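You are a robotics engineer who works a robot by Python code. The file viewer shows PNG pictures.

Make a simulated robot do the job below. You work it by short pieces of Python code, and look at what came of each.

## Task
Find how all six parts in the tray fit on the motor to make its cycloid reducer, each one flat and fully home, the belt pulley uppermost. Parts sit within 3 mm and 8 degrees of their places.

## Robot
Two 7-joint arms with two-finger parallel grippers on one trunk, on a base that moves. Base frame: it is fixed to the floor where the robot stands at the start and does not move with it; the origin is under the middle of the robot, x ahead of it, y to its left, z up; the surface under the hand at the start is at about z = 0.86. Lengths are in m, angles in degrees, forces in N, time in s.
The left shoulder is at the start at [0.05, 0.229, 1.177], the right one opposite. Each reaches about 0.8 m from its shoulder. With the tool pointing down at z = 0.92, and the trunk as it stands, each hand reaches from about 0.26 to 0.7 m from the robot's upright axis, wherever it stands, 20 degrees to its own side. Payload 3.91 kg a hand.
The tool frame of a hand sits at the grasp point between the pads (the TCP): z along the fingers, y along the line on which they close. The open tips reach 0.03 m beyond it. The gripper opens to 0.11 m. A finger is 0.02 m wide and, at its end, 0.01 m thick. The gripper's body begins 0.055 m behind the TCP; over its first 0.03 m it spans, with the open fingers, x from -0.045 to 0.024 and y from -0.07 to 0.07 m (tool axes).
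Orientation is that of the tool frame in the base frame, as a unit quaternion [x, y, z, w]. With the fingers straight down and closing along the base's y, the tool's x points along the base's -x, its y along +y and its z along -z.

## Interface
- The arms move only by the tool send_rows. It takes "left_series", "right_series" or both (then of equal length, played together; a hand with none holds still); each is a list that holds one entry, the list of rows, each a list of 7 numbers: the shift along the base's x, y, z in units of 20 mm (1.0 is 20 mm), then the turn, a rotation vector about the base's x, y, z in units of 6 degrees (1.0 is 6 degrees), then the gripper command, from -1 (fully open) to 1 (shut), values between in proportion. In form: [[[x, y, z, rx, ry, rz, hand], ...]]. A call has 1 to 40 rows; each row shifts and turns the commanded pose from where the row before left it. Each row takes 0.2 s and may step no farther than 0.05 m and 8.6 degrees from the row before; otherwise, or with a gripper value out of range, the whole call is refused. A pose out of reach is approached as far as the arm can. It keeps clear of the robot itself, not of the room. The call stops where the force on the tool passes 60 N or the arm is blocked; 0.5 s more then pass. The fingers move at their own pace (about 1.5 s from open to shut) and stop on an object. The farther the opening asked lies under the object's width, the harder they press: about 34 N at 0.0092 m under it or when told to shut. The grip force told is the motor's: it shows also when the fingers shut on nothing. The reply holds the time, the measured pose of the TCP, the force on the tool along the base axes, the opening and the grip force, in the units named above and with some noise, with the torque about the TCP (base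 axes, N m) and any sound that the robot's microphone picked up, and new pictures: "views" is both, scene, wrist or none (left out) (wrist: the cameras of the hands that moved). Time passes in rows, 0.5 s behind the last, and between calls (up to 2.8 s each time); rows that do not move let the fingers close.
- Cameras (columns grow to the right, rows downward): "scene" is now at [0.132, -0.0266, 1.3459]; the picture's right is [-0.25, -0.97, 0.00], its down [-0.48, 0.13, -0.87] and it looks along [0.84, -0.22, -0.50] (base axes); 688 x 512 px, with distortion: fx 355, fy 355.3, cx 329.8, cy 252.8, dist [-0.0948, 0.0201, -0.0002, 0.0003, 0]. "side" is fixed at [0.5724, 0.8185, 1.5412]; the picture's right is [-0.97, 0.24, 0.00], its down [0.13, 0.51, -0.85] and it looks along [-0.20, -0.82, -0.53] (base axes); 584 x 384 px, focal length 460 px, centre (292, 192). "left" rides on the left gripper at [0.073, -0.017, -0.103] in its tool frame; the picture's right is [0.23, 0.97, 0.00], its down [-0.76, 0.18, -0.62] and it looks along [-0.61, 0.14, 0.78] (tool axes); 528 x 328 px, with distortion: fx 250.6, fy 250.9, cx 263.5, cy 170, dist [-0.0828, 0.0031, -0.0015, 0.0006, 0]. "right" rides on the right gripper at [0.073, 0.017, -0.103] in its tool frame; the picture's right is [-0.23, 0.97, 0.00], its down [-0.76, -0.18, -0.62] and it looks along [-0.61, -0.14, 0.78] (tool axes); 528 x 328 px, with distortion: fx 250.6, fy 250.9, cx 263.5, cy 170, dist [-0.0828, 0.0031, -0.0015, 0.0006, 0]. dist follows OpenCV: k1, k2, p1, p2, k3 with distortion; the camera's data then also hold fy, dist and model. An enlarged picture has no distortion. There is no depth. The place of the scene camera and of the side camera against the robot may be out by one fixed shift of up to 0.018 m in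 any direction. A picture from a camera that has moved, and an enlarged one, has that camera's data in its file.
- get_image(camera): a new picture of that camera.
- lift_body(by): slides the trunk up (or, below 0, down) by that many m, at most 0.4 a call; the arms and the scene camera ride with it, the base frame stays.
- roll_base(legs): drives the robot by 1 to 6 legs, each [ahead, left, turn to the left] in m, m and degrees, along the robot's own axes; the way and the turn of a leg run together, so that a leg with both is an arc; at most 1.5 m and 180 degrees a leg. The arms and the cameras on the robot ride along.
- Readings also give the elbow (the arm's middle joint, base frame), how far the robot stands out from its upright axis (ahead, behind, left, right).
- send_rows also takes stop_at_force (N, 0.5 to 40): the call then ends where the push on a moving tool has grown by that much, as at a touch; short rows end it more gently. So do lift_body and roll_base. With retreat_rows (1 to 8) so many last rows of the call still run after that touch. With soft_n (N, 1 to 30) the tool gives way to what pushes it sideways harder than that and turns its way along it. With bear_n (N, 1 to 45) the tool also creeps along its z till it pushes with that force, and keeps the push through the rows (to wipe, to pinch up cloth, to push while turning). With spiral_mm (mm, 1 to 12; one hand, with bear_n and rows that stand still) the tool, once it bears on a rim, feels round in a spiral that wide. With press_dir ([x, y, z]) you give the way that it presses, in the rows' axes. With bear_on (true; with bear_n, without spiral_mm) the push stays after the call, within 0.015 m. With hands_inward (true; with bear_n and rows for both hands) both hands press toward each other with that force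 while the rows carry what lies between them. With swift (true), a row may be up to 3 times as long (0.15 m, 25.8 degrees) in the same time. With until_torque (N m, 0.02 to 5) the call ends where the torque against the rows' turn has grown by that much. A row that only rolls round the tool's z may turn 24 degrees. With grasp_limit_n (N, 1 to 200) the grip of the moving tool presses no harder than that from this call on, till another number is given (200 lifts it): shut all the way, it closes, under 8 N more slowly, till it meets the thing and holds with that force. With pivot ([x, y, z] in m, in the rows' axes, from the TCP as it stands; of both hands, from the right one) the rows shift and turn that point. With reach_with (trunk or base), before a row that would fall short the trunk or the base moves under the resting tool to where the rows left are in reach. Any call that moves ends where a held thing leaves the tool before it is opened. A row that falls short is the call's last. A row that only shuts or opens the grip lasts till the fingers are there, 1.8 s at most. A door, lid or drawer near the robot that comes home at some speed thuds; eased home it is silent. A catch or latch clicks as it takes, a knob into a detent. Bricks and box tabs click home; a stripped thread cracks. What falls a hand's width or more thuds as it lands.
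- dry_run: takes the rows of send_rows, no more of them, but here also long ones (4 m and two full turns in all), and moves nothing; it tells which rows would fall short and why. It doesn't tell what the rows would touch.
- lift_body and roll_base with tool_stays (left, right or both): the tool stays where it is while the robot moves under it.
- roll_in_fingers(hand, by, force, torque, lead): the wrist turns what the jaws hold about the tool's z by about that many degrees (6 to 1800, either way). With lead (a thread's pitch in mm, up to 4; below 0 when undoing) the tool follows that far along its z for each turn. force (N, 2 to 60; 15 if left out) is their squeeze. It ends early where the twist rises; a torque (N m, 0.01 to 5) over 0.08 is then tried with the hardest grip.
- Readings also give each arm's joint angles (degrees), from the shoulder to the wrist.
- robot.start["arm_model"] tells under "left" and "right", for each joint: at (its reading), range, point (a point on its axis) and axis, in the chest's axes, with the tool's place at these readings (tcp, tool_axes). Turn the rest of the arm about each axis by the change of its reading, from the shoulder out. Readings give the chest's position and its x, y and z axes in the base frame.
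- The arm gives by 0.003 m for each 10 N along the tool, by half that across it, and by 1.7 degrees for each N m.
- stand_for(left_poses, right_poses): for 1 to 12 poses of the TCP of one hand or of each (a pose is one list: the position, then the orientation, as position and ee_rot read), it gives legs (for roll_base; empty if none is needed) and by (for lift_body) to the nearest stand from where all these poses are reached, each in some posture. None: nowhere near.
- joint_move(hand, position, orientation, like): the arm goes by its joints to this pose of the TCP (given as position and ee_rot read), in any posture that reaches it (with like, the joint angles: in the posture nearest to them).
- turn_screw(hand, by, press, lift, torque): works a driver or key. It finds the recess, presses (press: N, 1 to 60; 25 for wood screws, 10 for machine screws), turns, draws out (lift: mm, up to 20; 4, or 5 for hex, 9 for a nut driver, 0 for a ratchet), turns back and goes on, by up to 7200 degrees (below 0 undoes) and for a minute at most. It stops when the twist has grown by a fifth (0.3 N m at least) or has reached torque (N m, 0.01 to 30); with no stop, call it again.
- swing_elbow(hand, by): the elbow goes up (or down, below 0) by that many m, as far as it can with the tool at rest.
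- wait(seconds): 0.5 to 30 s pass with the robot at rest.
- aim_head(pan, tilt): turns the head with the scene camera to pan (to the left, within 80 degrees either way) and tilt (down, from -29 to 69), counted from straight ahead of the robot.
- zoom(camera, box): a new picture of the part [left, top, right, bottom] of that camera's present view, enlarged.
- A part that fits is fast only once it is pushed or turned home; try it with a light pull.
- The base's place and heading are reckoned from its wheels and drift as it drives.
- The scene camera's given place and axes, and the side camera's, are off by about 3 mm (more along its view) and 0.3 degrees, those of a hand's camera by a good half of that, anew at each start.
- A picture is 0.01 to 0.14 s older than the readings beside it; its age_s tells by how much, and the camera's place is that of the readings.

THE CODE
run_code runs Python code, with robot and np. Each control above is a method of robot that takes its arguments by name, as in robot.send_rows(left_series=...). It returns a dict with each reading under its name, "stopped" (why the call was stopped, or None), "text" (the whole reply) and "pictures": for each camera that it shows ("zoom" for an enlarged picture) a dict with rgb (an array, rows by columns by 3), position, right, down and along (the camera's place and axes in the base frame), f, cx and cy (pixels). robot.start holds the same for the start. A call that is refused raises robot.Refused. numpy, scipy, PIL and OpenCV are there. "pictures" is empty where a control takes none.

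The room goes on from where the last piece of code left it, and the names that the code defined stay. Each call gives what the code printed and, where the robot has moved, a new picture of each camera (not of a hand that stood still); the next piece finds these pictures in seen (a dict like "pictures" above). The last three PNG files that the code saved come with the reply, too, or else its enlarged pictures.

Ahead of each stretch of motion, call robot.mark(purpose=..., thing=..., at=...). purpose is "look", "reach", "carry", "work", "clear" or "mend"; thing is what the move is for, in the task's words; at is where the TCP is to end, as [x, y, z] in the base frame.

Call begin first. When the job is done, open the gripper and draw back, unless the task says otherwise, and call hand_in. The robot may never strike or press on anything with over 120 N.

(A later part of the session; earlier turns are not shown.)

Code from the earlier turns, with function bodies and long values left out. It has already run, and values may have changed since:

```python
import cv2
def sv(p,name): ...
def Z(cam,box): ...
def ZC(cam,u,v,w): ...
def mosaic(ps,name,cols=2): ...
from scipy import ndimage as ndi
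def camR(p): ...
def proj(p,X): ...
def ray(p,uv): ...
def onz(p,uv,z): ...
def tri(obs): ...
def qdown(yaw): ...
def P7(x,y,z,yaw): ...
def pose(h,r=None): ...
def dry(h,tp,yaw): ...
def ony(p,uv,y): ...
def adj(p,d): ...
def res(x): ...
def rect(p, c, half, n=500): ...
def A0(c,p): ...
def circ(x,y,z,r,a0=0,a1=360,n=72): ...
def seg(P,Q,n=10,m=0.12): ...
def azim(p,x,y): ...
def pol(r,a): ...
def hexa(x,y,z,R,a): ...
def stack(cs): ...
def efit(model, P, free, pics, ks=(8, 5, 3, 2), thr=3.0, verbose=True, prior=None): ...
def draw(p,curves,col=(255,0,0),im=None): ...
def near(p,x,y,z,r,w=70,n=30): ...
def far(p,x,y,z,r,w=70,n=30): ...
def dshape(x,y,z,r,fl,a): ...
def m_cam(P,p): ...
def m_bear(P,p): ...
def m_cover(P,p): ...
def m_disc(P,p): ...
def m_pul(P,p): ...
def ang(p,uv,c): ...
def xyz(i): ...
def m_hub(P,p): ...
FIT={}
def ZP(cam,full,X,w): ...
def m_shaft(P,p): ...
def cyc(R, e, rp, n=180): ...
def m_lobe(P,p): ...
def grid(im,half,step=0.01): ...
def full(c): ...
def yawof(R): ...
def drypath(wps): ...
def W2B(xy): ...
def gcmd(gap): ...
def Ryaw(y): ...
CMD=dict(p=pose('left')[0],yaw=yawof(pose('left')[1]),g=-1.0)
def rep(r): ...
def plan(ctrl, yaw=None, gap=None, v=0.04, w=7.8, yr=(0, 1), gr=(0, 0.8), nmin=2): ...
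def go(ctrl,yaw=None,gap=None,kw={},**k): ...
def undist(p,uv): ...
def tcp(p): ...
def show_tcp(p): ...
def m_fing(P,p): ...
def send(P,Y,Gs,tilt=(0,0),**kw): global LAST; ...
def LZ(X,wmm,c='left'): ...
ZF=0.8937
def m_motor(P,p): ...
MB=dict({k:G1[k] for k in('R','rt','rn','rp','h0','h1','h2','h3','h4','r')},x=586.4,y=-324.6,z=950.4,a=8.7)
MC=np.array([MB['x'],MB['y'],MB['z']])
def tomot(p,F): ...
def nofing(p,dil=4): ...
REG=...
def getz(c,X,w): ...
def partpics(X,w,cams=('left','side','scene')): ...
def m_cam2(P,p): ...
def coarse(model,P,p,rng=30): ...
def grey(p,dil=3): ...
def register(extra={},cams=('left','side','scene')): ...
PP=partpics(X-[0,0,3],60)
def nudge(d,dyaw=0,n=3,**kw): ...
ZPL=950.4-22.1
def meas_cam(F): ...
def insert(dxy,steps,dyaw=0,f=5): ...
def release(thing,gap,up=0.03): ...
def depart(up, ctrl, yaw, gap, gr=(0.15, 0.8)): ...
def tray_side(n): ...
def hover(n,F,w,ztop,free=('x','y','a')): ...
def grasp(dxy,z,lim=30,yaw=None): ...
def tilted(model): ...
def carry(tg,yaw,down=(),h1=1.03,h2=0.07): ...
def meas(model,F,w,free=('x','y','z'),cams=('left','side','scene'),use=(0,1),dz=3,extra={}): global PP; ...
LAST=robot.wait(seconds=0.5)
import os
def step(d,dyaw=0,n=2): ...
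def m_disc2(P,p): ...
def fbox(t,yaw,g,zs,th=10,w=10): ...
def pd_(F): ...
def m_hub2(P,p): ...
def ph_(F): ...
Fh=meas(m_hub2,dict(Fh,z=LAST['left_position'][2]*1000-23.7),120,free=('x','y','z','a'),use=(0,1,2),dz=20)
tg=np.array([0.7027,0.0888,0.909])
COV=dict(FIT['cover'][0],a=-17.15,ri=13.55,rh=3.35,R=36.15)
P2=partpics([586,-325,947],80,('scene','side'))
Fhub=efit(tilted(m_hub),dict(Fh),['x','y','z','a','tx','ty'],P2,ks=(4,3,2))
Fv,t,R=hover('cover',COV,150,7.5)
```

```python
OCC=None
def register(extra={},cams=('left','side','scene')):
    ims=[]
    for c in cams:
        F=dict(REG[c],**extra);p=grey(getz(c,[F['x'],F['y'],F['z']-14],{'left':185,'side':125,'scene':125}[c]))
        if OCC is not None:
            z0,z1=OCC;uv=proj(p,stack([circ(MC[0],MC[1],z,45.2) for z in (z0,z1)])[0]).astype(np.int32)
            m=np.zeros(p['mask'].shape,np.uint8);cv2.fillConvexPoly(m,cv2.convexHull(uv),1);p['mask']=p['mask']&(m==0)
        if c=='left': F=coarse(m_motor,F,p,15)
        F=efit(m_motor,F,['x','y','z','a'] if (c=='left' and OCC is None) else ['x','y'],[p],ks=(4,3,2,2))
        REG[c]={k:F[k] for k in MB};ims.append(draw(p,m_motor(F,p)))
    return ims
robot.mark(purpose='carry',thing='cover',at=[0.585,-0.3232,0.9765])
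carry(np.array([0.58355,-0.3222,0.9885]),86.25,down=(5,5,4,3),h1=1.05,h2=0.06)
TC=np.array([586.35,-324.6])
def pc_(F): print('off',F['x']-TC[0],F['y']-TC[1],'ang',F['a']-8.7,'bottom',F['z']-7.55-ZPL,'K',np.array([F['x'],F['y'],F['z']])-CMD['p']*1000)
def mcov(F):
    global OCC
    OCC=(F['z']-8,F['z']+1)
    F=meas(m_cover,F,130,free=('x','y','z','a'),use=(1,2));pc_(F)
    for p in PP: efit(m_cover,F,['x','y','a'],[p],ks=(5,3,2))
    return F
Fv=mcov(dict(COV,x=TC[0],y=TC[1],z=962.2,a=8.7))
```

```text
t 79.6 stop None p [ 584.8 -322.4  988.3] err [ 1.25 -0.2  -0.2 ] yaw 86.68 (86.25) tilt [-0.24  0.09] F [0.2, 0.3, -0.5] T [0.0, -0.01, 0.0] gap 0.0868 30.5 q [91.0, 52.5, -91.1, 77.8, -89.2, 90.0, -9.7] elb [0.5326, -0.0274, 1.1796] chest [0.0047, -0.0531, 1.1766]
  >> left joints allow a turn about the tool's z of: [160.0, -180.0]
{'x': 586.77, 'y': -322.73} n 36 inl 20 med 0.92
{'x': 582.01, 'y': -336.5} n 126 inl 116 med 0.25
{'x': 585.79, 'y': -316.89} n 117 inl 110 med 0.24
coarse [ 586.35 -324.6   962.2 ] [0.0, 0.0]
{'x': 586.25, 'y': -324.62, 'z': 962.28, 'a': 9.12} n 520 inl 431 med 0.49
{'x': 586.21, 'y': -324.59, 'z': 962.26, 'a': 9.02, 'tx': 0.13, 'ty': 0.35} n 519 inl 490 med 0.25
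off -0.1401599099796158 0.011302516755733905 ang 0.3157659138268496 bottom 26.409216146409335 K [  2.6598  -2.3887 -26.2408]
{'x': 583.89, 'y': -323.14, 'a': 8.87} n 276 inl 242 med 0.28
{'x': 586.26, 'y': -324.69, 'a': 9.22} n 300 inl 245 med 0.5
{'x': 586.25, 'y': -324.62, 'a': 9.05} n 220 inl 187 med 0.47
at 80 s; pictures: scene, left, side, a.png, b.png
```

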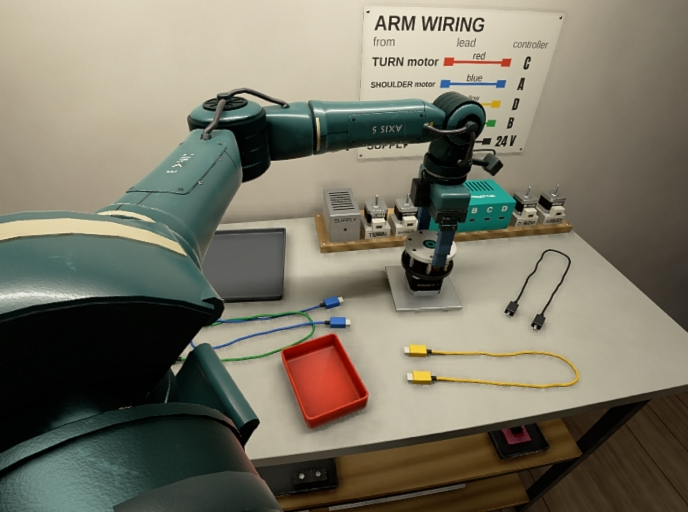

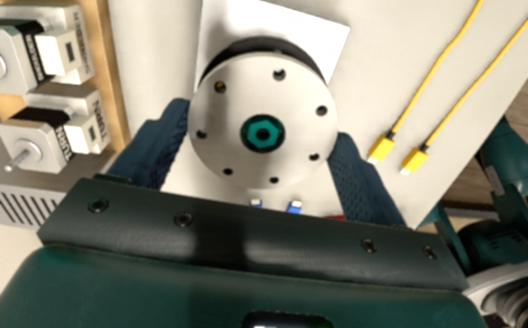

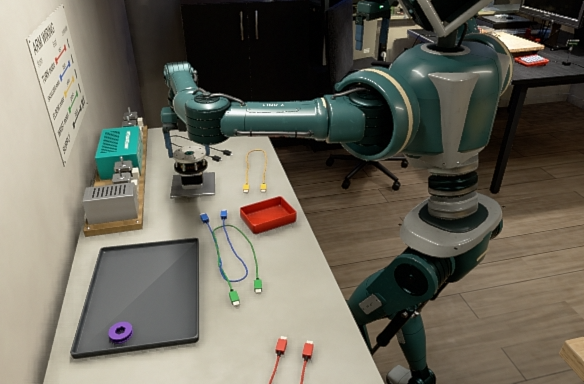

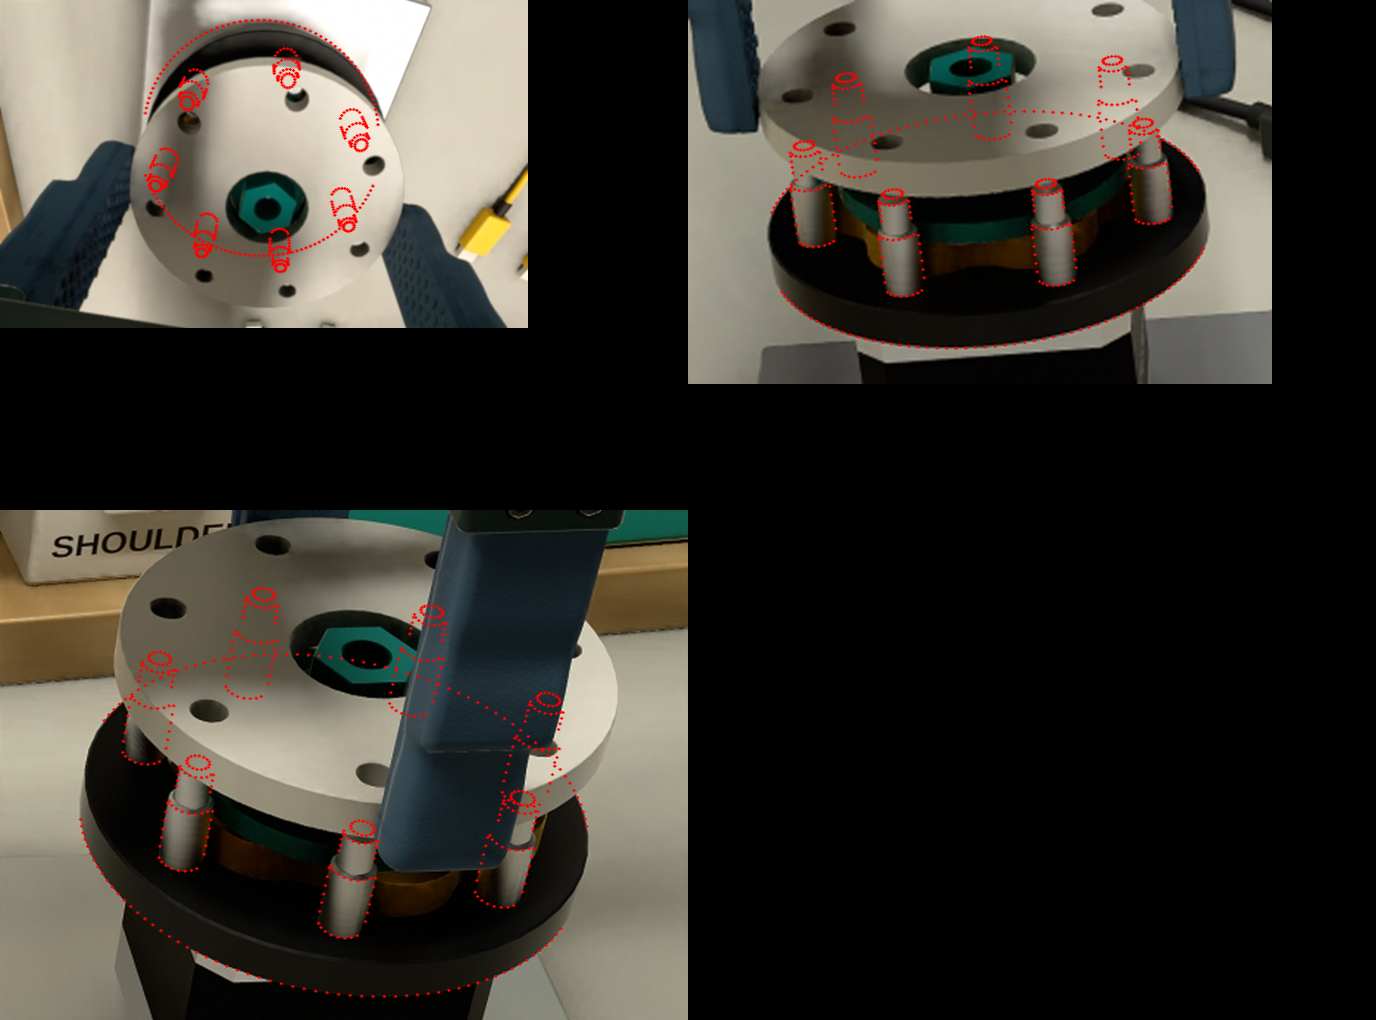

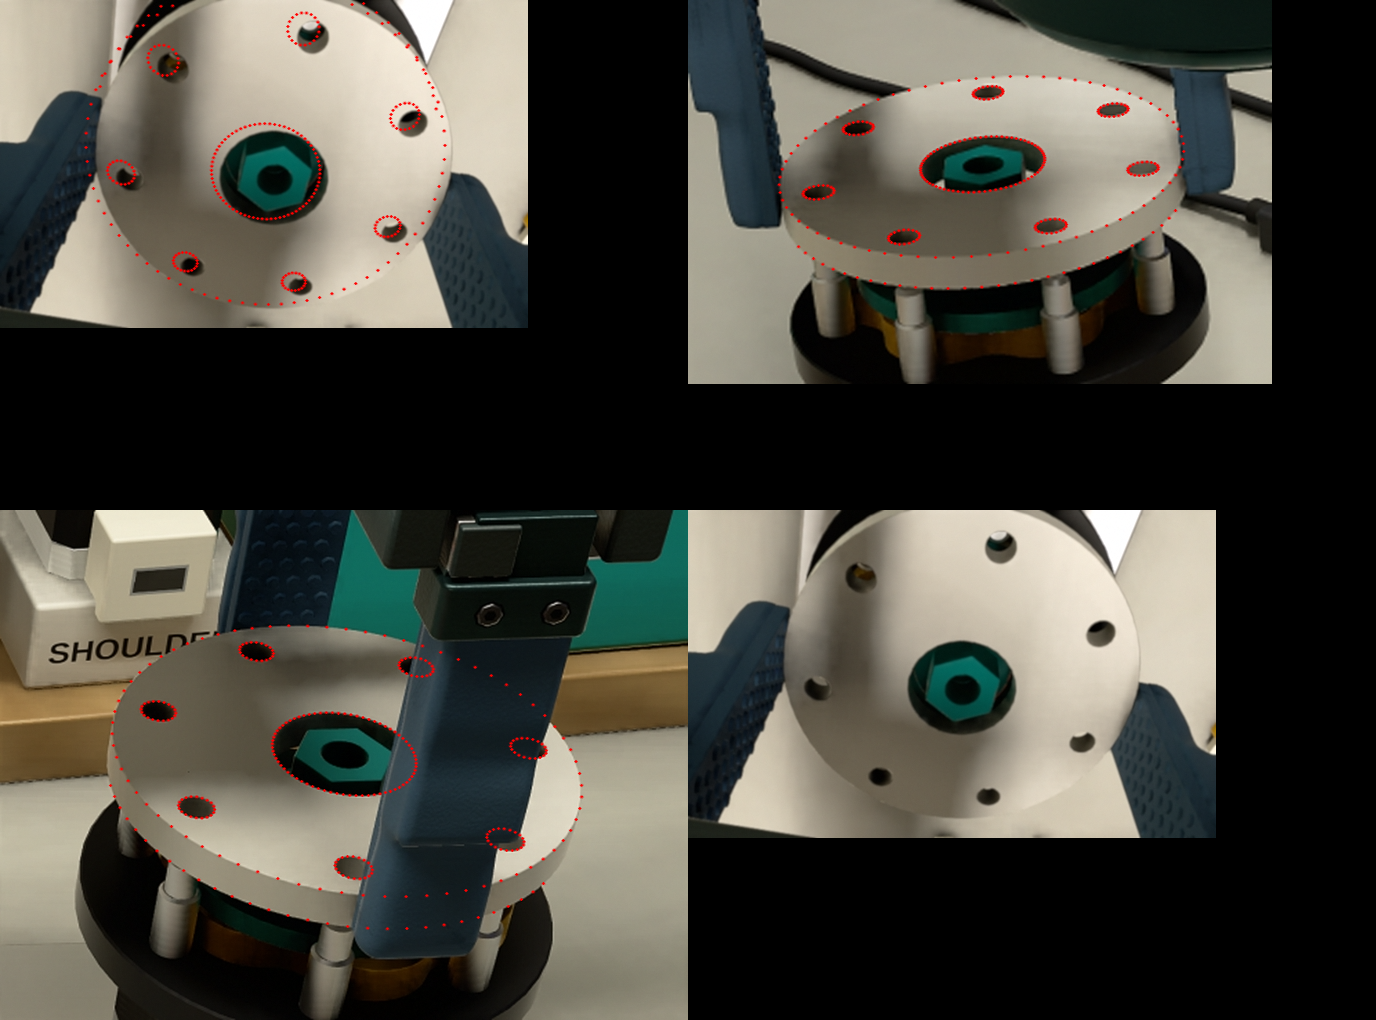

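```python
robot.mark(purpose='work',thing='cover',at=[0.585,-0.3232,0.9765])
def mcov(F):
    global OCC
    OCC=(F['z']-8,F['z']+1)
    F=meas(m_cover,F,130,free=('x','y','z','a'),cams=('side','scene'),use=(0,1));pc_(F);return F
insert([0.1,0],[1.4,1.9,0],dyaw=-0.27,f=4)
Fv=mcov(dict(Fv,z=Fv['z']-3.2,a=8.8))
e=np.array([Fv['x'],Fv['y']])-TC
if np.linalg.norm(e)<0.3 and abs(Fv['a']-8.7)<0.3 and not LAST['stopped']:
    d=Fv['z']-7.55-ZPL-14+1.5
    insert(-0.7*e,[d/4]*4+[0],f=6)
    Fv=mcov(dict(Fv,z=LAST['left_position'][2]*1000-26.5))
os.remove('a.png')
```

```text
t 80.4 stop None p [ 585.  -323.8  986.3] err [ 1.35 -1.6   1.1 ] yaw 86.11 (85.98) tilt [-0.16  0.17] F [0.4, 0.3, -1.0] T [-0.02, -0.03, -0.03] gap 0.0868 30.8 q [90.7, 52.5, -91.1, 77.7, -89.3, 89.6, -10.2] elb [0.5316, -0.0271, 1.1785] chest [0.0047, -0.0531, 1.1766]
  >> left joints allow a turn about the tool's z of: [160.0, -180.0]
{'x': 582.08, 'y': -335.9} n 109 inl 107 med 0.25
{'x': 585.77, 'y': -316.89} n 111 inl 101 med 0.25
coarse [ 586.1226 -324.3648  959.2905] [0.13, 0.13]
{'x': 586.06, 'y': -324.34, 'z': 959.35, 'a': 8.65} n 515 inl 363 med 0.52
{'x': 585.99, 'y': -324.34, 'z': 959.32, 'a': 8.62, 'tx': 0.06, 'ty': 0.31} n 512 inl 378 med 0.5
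off -0.3597284962120284 0.2598664167617244 ang -0.07577675302305131 bottom 23.471212302082677 K [  2.3403  -2.1401 -25.8788]
at 80 s; pictures: scene, left, side, b.png
```

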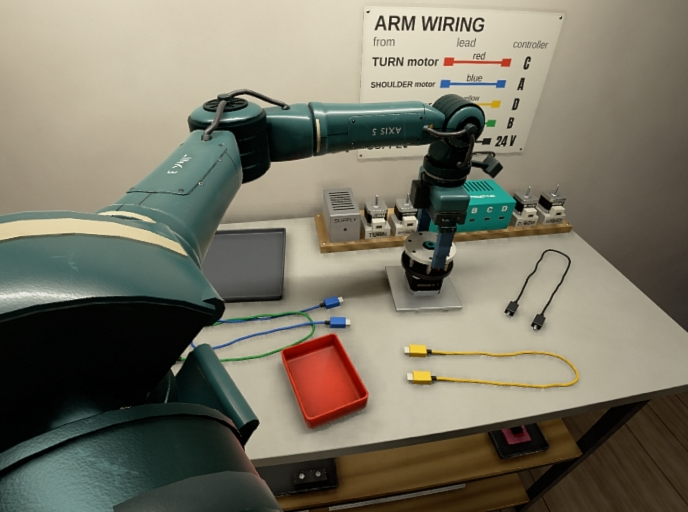

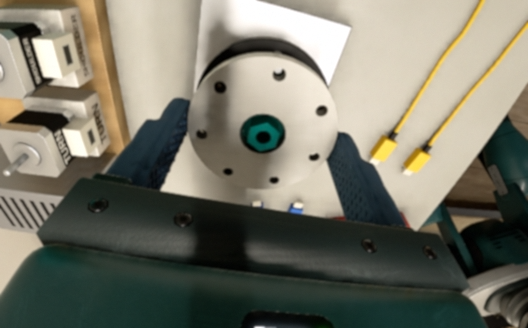

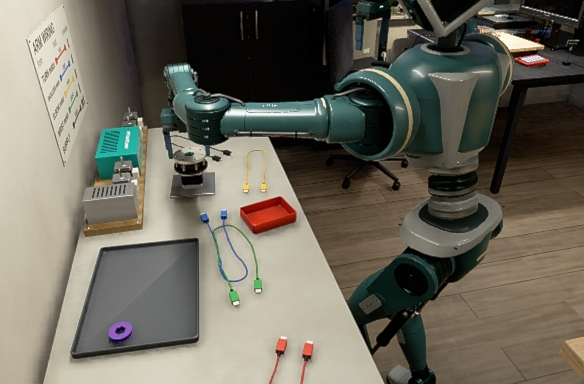

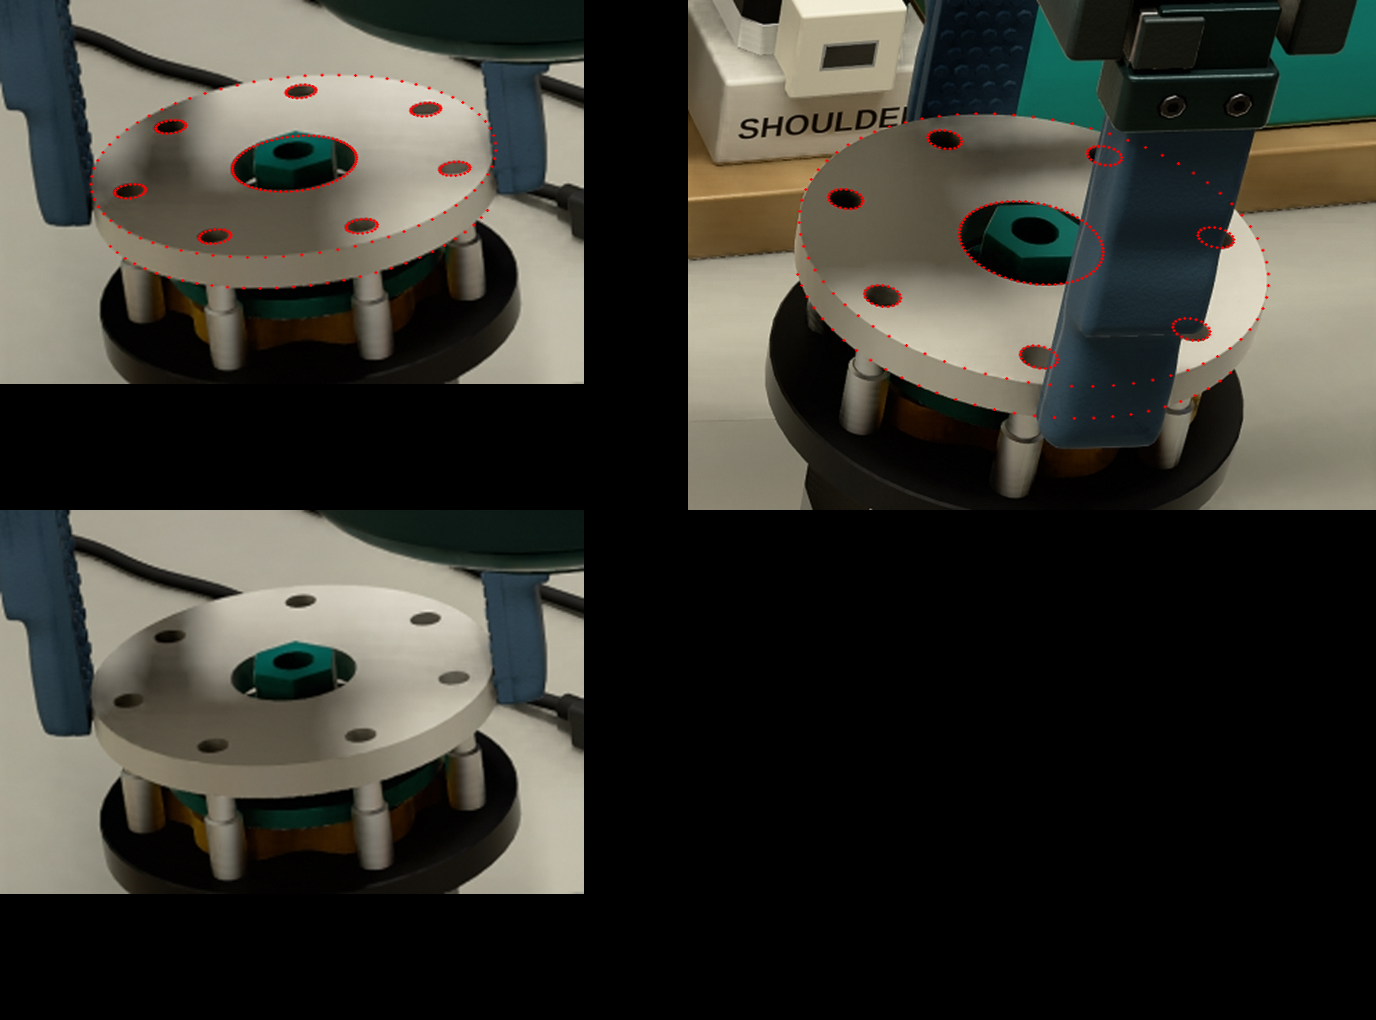

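```python
_reg=register
def register(extra={},cams=('left','side','scene')):
    ims=_reg(extra,[c for c in cams if c!='side']);REG['side'].update(x=581.97,y=-336.43);return ims
Fv=mcov(Fv);os.remove('a.png');os.remove('b.png')
# cover against the hub's hexagon in the hand camera
t,R=tcp(full('left'));p=getz('left',t*1000-[0,0,25],130)
F1=efit(m_cover,coarse(m_cover,dict(COV,x=t[0]*1000,y=t[1]*1000,z=t[2]*1000-25.5,a=8.7),p,10),['x','y','a'],[p],ks=(3,2))
def m_hex(P,p): return hexa(P['x'],P['y'],P['z'],P['R'],P['a'])+[circ(P['x'],P['y'],P['z'],P['rh'],n=30)]
p=getz('left',t*1000-[0,0,23],50)
F2=efit(m_hex,dict(Fhub,x=F1['x'],y=F1['y'],z=F1['z']+Fhub['z']-Fv['z']),['x','y','a'],[p],ks=(6,3,2));print(F1['x']-F2['x']+Fhub['x'],F1['y']-F2['y']+Fhub['y'])
sv(dict(rgb=draw(p,m_hex(F2,p))),'a.png')
```

```text
{'x': 585.77, 'y': -316.89} n 112 inl 102 med 0.25
coarse [ 586.4079 -324.6102  958.8763] [0.11, 0.11]
{'x': 586.36, 'y': -324.56, 'z': 958.98, 'a': 8.66} n 516 inl 398 med 0.48
{'x': 586.29, 'y': -324.54, 'z': 958.97, 'a': 8.57, 'tx': 0.08, 'ty': 0.27} n 518 inl 444 med 0.48
off -0.05579246154093198 0.06130342778459408 ang -0.1349481566113031 bottom 23.12099183267867 K [  2.6442  -2.3387 -26.229 ]
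{'x': 584.61, 'y': -322.49, 'a': 8.55} n 268 inl 236 med 0.26
{'x': 584.19, 'y': -322.45, 'a': 25.79} n 88 inl 69 med 0.44
586.4437177366793 -324.6810943683127
at 80 s; pictures: a.png
```

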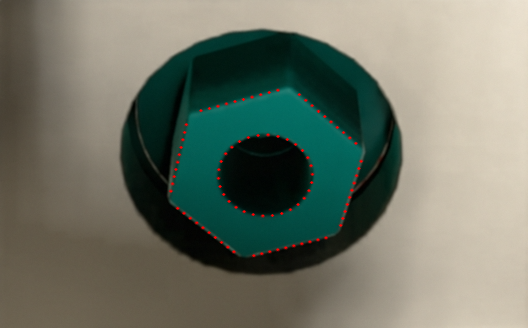

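```python
insert([0,0],[2.6,2.7,2.7,2.7,0],dyaw=0.05,f=7)
Fv=mcov(dict(Fv,z=LAST['left_position'][2]*1000-26.5));os.remove('a.png')
Fp=tray_side('pul')
```

```text
t 81.6 stop None p [ 585.3 -322.8  977. ] err [ 1.65 -0.6   2.5 ] yaw 86.11 (86.03) tilt [ 0.08 -0.08] F [-0.3, -0.4, 2.8] T [0.02, -0.09, -0.01] gap 0.0868 29.9 q [89.7, 52.5, -91.3, 77.9, -89.9, 88.5, -10.1] elb [0.532, -0.0272, 1.1756] chest [0.0044, -0.0529, 1.1767]
  >> left joints allow a turn about the tool's z of: [160.0, -180.0]
  >> heard: snap
{'x': 585.65, 'y': -316.84} n 78 inl 73 med 0.24
coarse [ 586.537  -324.4556  950.3209] [0.0, 0.0]
{'x': 586.54, 'y': -324.61, 'z': 950.19, 'a': 8.54} n 478 inl 449 med 0.26
{'x': 586.52, 'y': -324.59, 'z': 950.18, 'a': 8.51, 'tx': 0.11, 'ty': 0.1} n 477 inl 456 med 0.25
off 0.17120920360537184 0.01436541063014829 ang -0.18969968343631827 bottom 14.330408636453171 K [  2.8712  -2.3856 -24.3196]
{'x': 743.04, 'y': 178.3, 'a': 19.66} n 19 inl 15 med 0.45
at 82 s; pictures: scene, left, side, b.png
```

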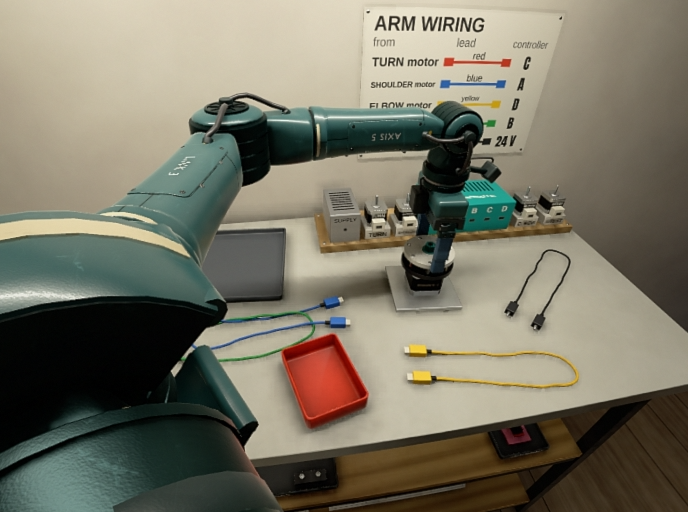

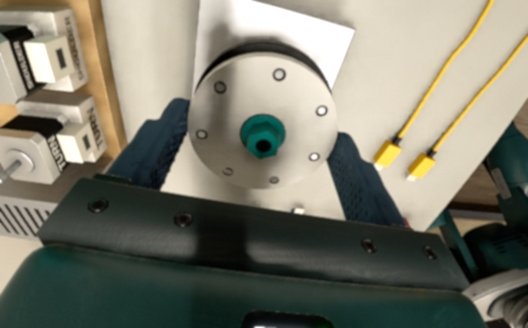

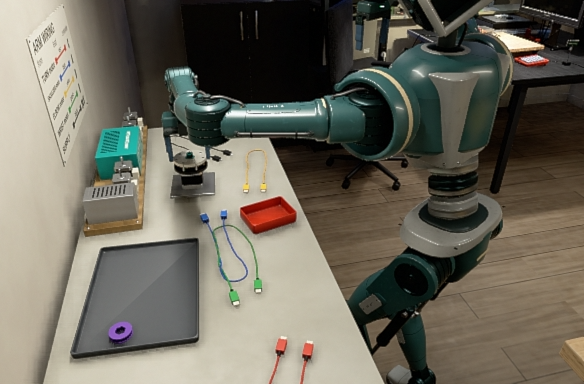

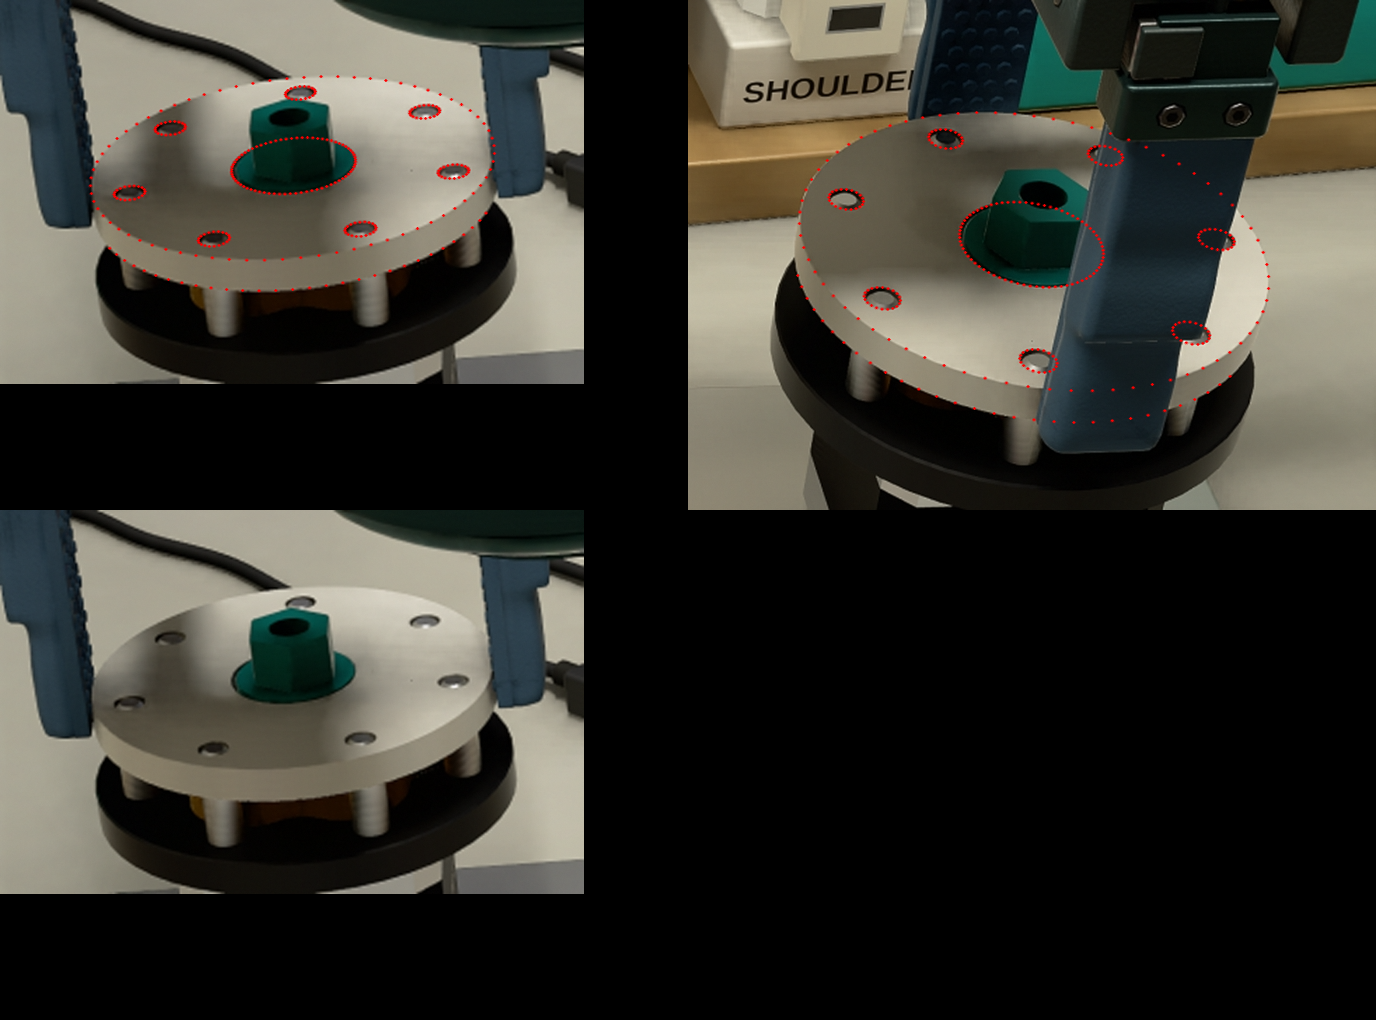

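```python
z0=Fv['z']
robot.mark(purpose='work',thing='cover',at=[0.585,-0.323,0.978])
P=CMD['p']+np.array([[0,0,1.7],[0,0,3.3],[0,0,3.3],[0,0,3.3],[0,0,3.3]])/1000
send(P,[CMD['yaw']]*5,[1.0]*5);print(LAST['text'][-300:])
Fv=mcov(Fv);os.remove('a.png');os.remove('b.png');print('rise',Fv['z']-z0)
```

```text
t 82.7 stop None p [ 585.3 -322.9  977. ] err [ 1.65 -0.7  -0.8 ] yaw 86.11 (86.03) tilt [ 0.08 -0.08] F [-0.7, 0.2, -4.9] T [-0.02, -0.04, 0.01] gap 0.0868 30.5 q [89.8, 52.6, -91.3, 78.0, -89.9, 88.5, -10.0] elb [0.532, -0.0272, 1.1756] chest [0.005, -0.0533, 1.1766]
  >> left joints allow a turn about the tool's z of: [160.0, -180.0]
180.0]
trunk travel left (down, up): [-0.397, 0.106]
robot x, y, heading: [0.005, -0.0551, -58.4]
stands out: [0.629, 0.295, 0.523, 0.531]
chest position: [0.005, -0.0533, 1.1766]
chest axes: [[0.5246, -0.8513, -0.0004], [0.8513, 0.5246, -0.0002], [0.0003, -0.0002, 1.0]]
head pan, tilt: [51.9, 38.0]
{'x': 585.83, 'y': -316.88} n 80 inl 73 med 0.23
coarse [ 586.4825 -324.6264  950.0696] [0.09, 0.09]
{'x': 586.49, 'y': -324.64, 'z': 950.12, 'a': 8.54} n 486 inl 445 med 0.26
{'x': 586.48, 'y': -324.61, 'z': 950.14, 'a': 8.53, 'tx': 0.08, 'ty': 0.06} n 483 inl 448 med 0.26
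off 0.1257167294077135 -0.011461282478990142 ang -0.16631502088050887 bottom 14.286079812336993 K [  2.8257  -2.4115 -27.6639]
rise -0.04432882411617811
at 83 s; pictures: scene, side, 530_zoom.png, 532_zoom.png, 534_zoom.png
```

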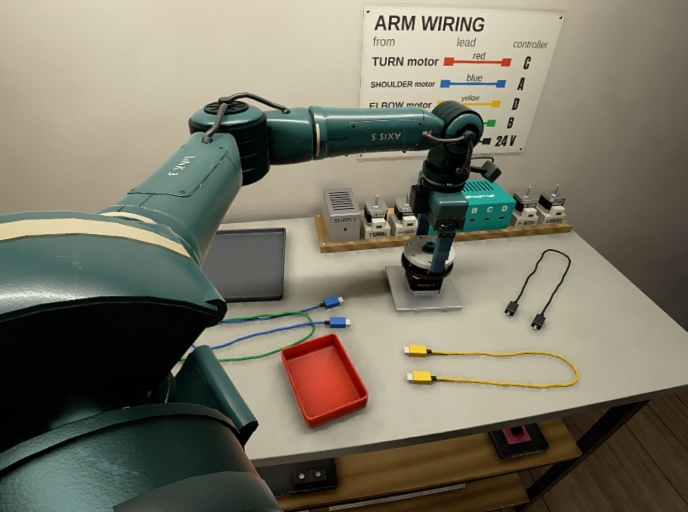

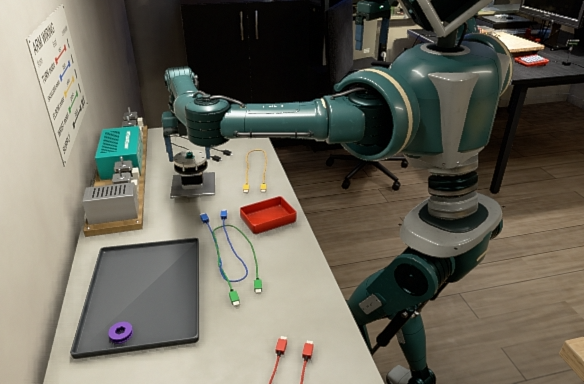

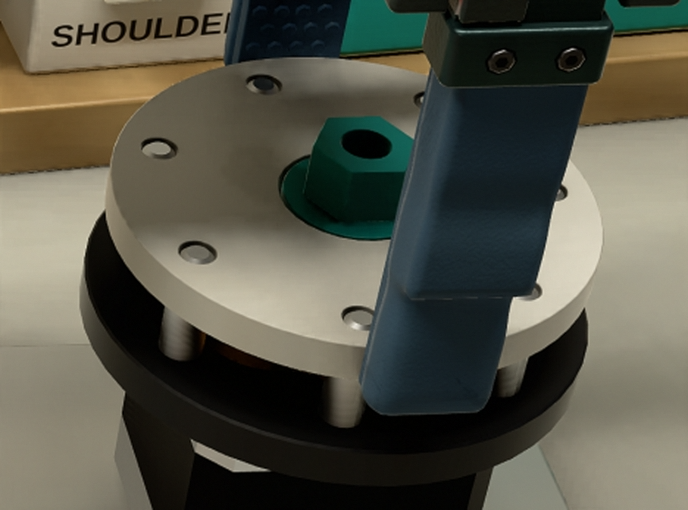

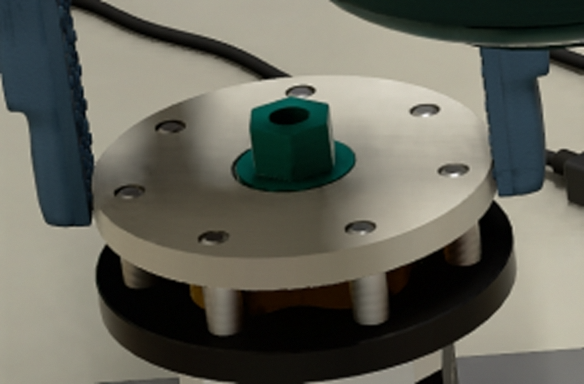

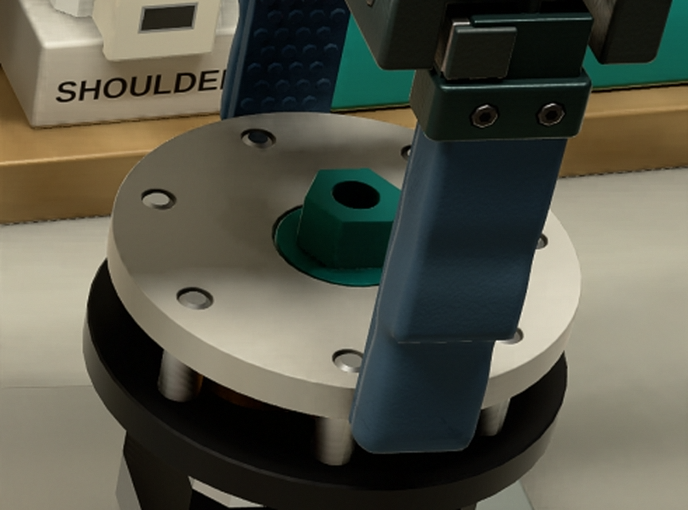

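```python
def nofing(p,dil=4):
    im=ndi.gaussian_filter(np.asarray(p['rgb'],float),(1,1,0));m=(im[...,2]>1.25*im[...,0]+3)&(im[...,2]>im[...,1]*1.02)&(im[...,1]>im[...,0])
    m=ndi.binary_opening(m,iterations=2)
    return dict(p,mask=~ndi.binary_dilation(m,iterations=dil))
Fp=tray_side('pul')
assert abs(Fp['x']-742.5)<2 and abs(Fp['y']-175.7)<2
release('cover',0.096)
assert LAST['left_finger_gap']>0.092
tg=np.array([0.7345,0.1893,0.913])
robot.mark(purpose='reach',thing='belt pulley',at=[0.7355,0.1885,0.895])
depart(0.02,[[*CMD['p'][:2],1.06],[*tg[:2],1.04],tg],80.9,0.050,gr=(0.2,0.9))
PUL=dict(FIT['pul'][2],a=20.8,r=20.42,R=10.27,h=10.65)
Fp,t,R=hover('pul',PUL,95,11.3)
```

```text
{'x': 742.65, 'y': 175.85, 'a': 19.54} n 159 inl 158 med 0.23
t 83.7 stop None p [ 585.4 -323.   977.2] err [ 1.75 -0.8  -0.6 ] yaw 86.19 (86.03) tilt [ 0.16 -0.01] F [-0.3, -0.1, 0.0] T [0.0, -0.02, -0.01] gap 0.096 0.1 q [89.8, 52.5, -91.3, 77.9, -89.9, 88.5, -10.1] elb [0.532, -0.0272, 1.1756] chest [0.0047, -0.0531, 1.1767]
  >> left joints allow a turn about the tool's z of: [160.0, -180.0]
t 88.2 stop None p [735.  189.7 913.4] err [0.5 0.4 0.4] yaw 80.92 (80.90) tilt [0.1  0.24] F [-1.1, 0.0, 0.7] T [-0.02, 0.0, 0.02] gap 0.0495 0.0 q [93.3, 106.8, -106.7, 63.4, -85.0, 77.4, -84.5] elb [0.4478, 0.2461, 1.1638] chest [0.0046, -0.053, 1.1762]
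  >> left joints allow a turn about the tool's z of: [80.0, -250.0]
tcp [734.5687 190.7689 912.0271] err [ 0.0687  1.4689 -0.9729] yaw 80.94 tilt [0.1446 0.3359]
{'x': 735.12, 'y': 190.68, 'a': 20.73} n 161 inl 141 med 0.3
rel [  0.5495  -0.0914 -40.    ]
{'x': 735.16, 'y': 190.37, 'a': 20.76, 'z': 872.68} n 162 inl 151 med 0.23
rel [  0.5878  -0.3987 -39.3505] a-yaw -60.18164544309974
at 88 s; pictures: scene, left, side, a.png
```

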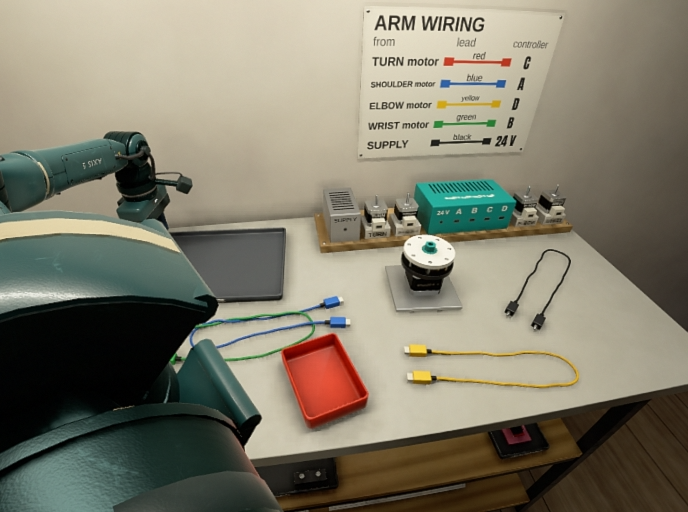

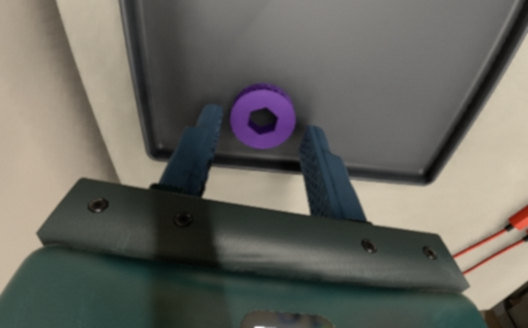

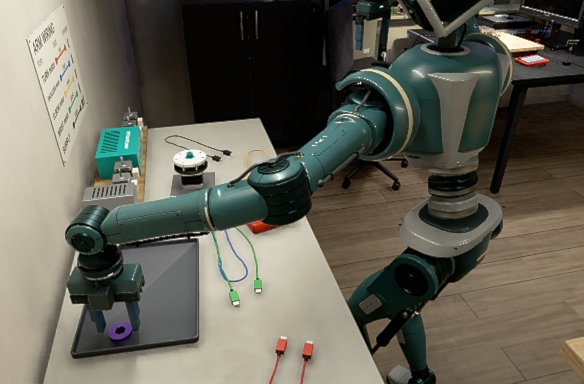

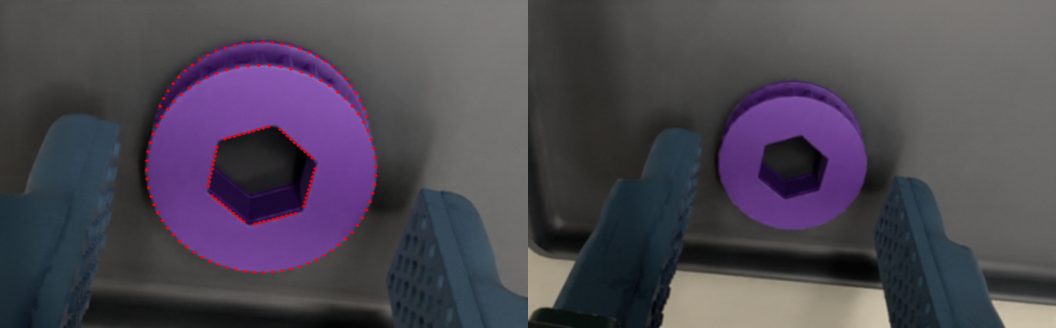

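```python
grasp([0.25,-1.0],0.8951)
Fp,t,R=hover('pul',PUL,90,12.3)
efit(tilted(m_pul),dict(Fp,tx=0,ty=0),['x','y','z','a','tx','ty'],[getz('left',[Fp['x'],Fp['y'],Fp['z']-3],85)],ks=(3,2));
OCC=(942,951);register(cams=('scene',));P2=partpics([586,-325,957],50,('scene','side'))
Fhex=efit(m_hex,dict(Fhub),['x','y','z','a'],P2,ks=(4,3,2))
mosaic([draw(p,m_hex(Fhex,p)) for p in P2]+[ZC('side',119,327,60)],'b.png')
```

```text
t 89.9 stop None p [735.5 188.4 896.2] err [0.75 0.1  1.1 ] yaw 80.92 (80.90) tilt [0.1  0.24] F [-0.7, 0.7, -0.3] T [-0.01, 0.0, 0.02] gap 0.0495 0.0 q [93.0, 105.6, -110.5, 62.3, -82.6, 74.0, -84.9] elb [0.4495, 0.2382, 1.1634] chest [0.0046, -0.053, 1.1762]
  >> left joints allow a turn about the tool's z of: [80.0, -250.0]
t 90.9 stop None p [735.6 188.4 896.2] err [0.85 0.1  1.1 ] yaw 80.92 (80.90) tilt [0.1  0.24] F [-0.3, -1.4, 0.0] T [0.0, 0.01, 0.02] gap 0.0385 30.4 q [93.0, 105.6, -110.5, 62.3, -82.6, 74.0, -84.9] elb [0.4495, 0.2382, 1.1634] chest [0.0047, -0.0531, 1.1762]
  >> left joints allow a turn about the tool's z of: [80.0, -250.0]
tcp [735.5776 187.3843 895.5597] err [ 0.8276 -0.9157  0.4597] yaw 80.94 tilt [0.2099 0.289 ]
{'x': 736.13, 'y': 188.44, 'a': 20.84} n 139 inl 113 med 0.41
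rel [  0.5495   1.0516 -21.1   ]
{'x': 736.1, 'y': 188.82, 'a': 21.04, 'z': 873.65} n 139 inl 136 med 0.23
rel [  0.5225   1.44   -21.9101] a-yaw -59.90521559739612
{'x': 736.1, 'y': 188.8, 'z': 873.71, 'a': 20.96, 'tx': -0.18, 'ty': -0.04} n 139 inl 136 med 0.21
{'x': 585.74, 'y': -316.91} n 83 inl 78 med 0.23
{'x': 585.98, 'y': -324.65, 'z': 962.02, 'a': 26.1} n 179 inl 166 med 0.25
at 91 s; pictures: scene, left, side, a.png, b.png
```

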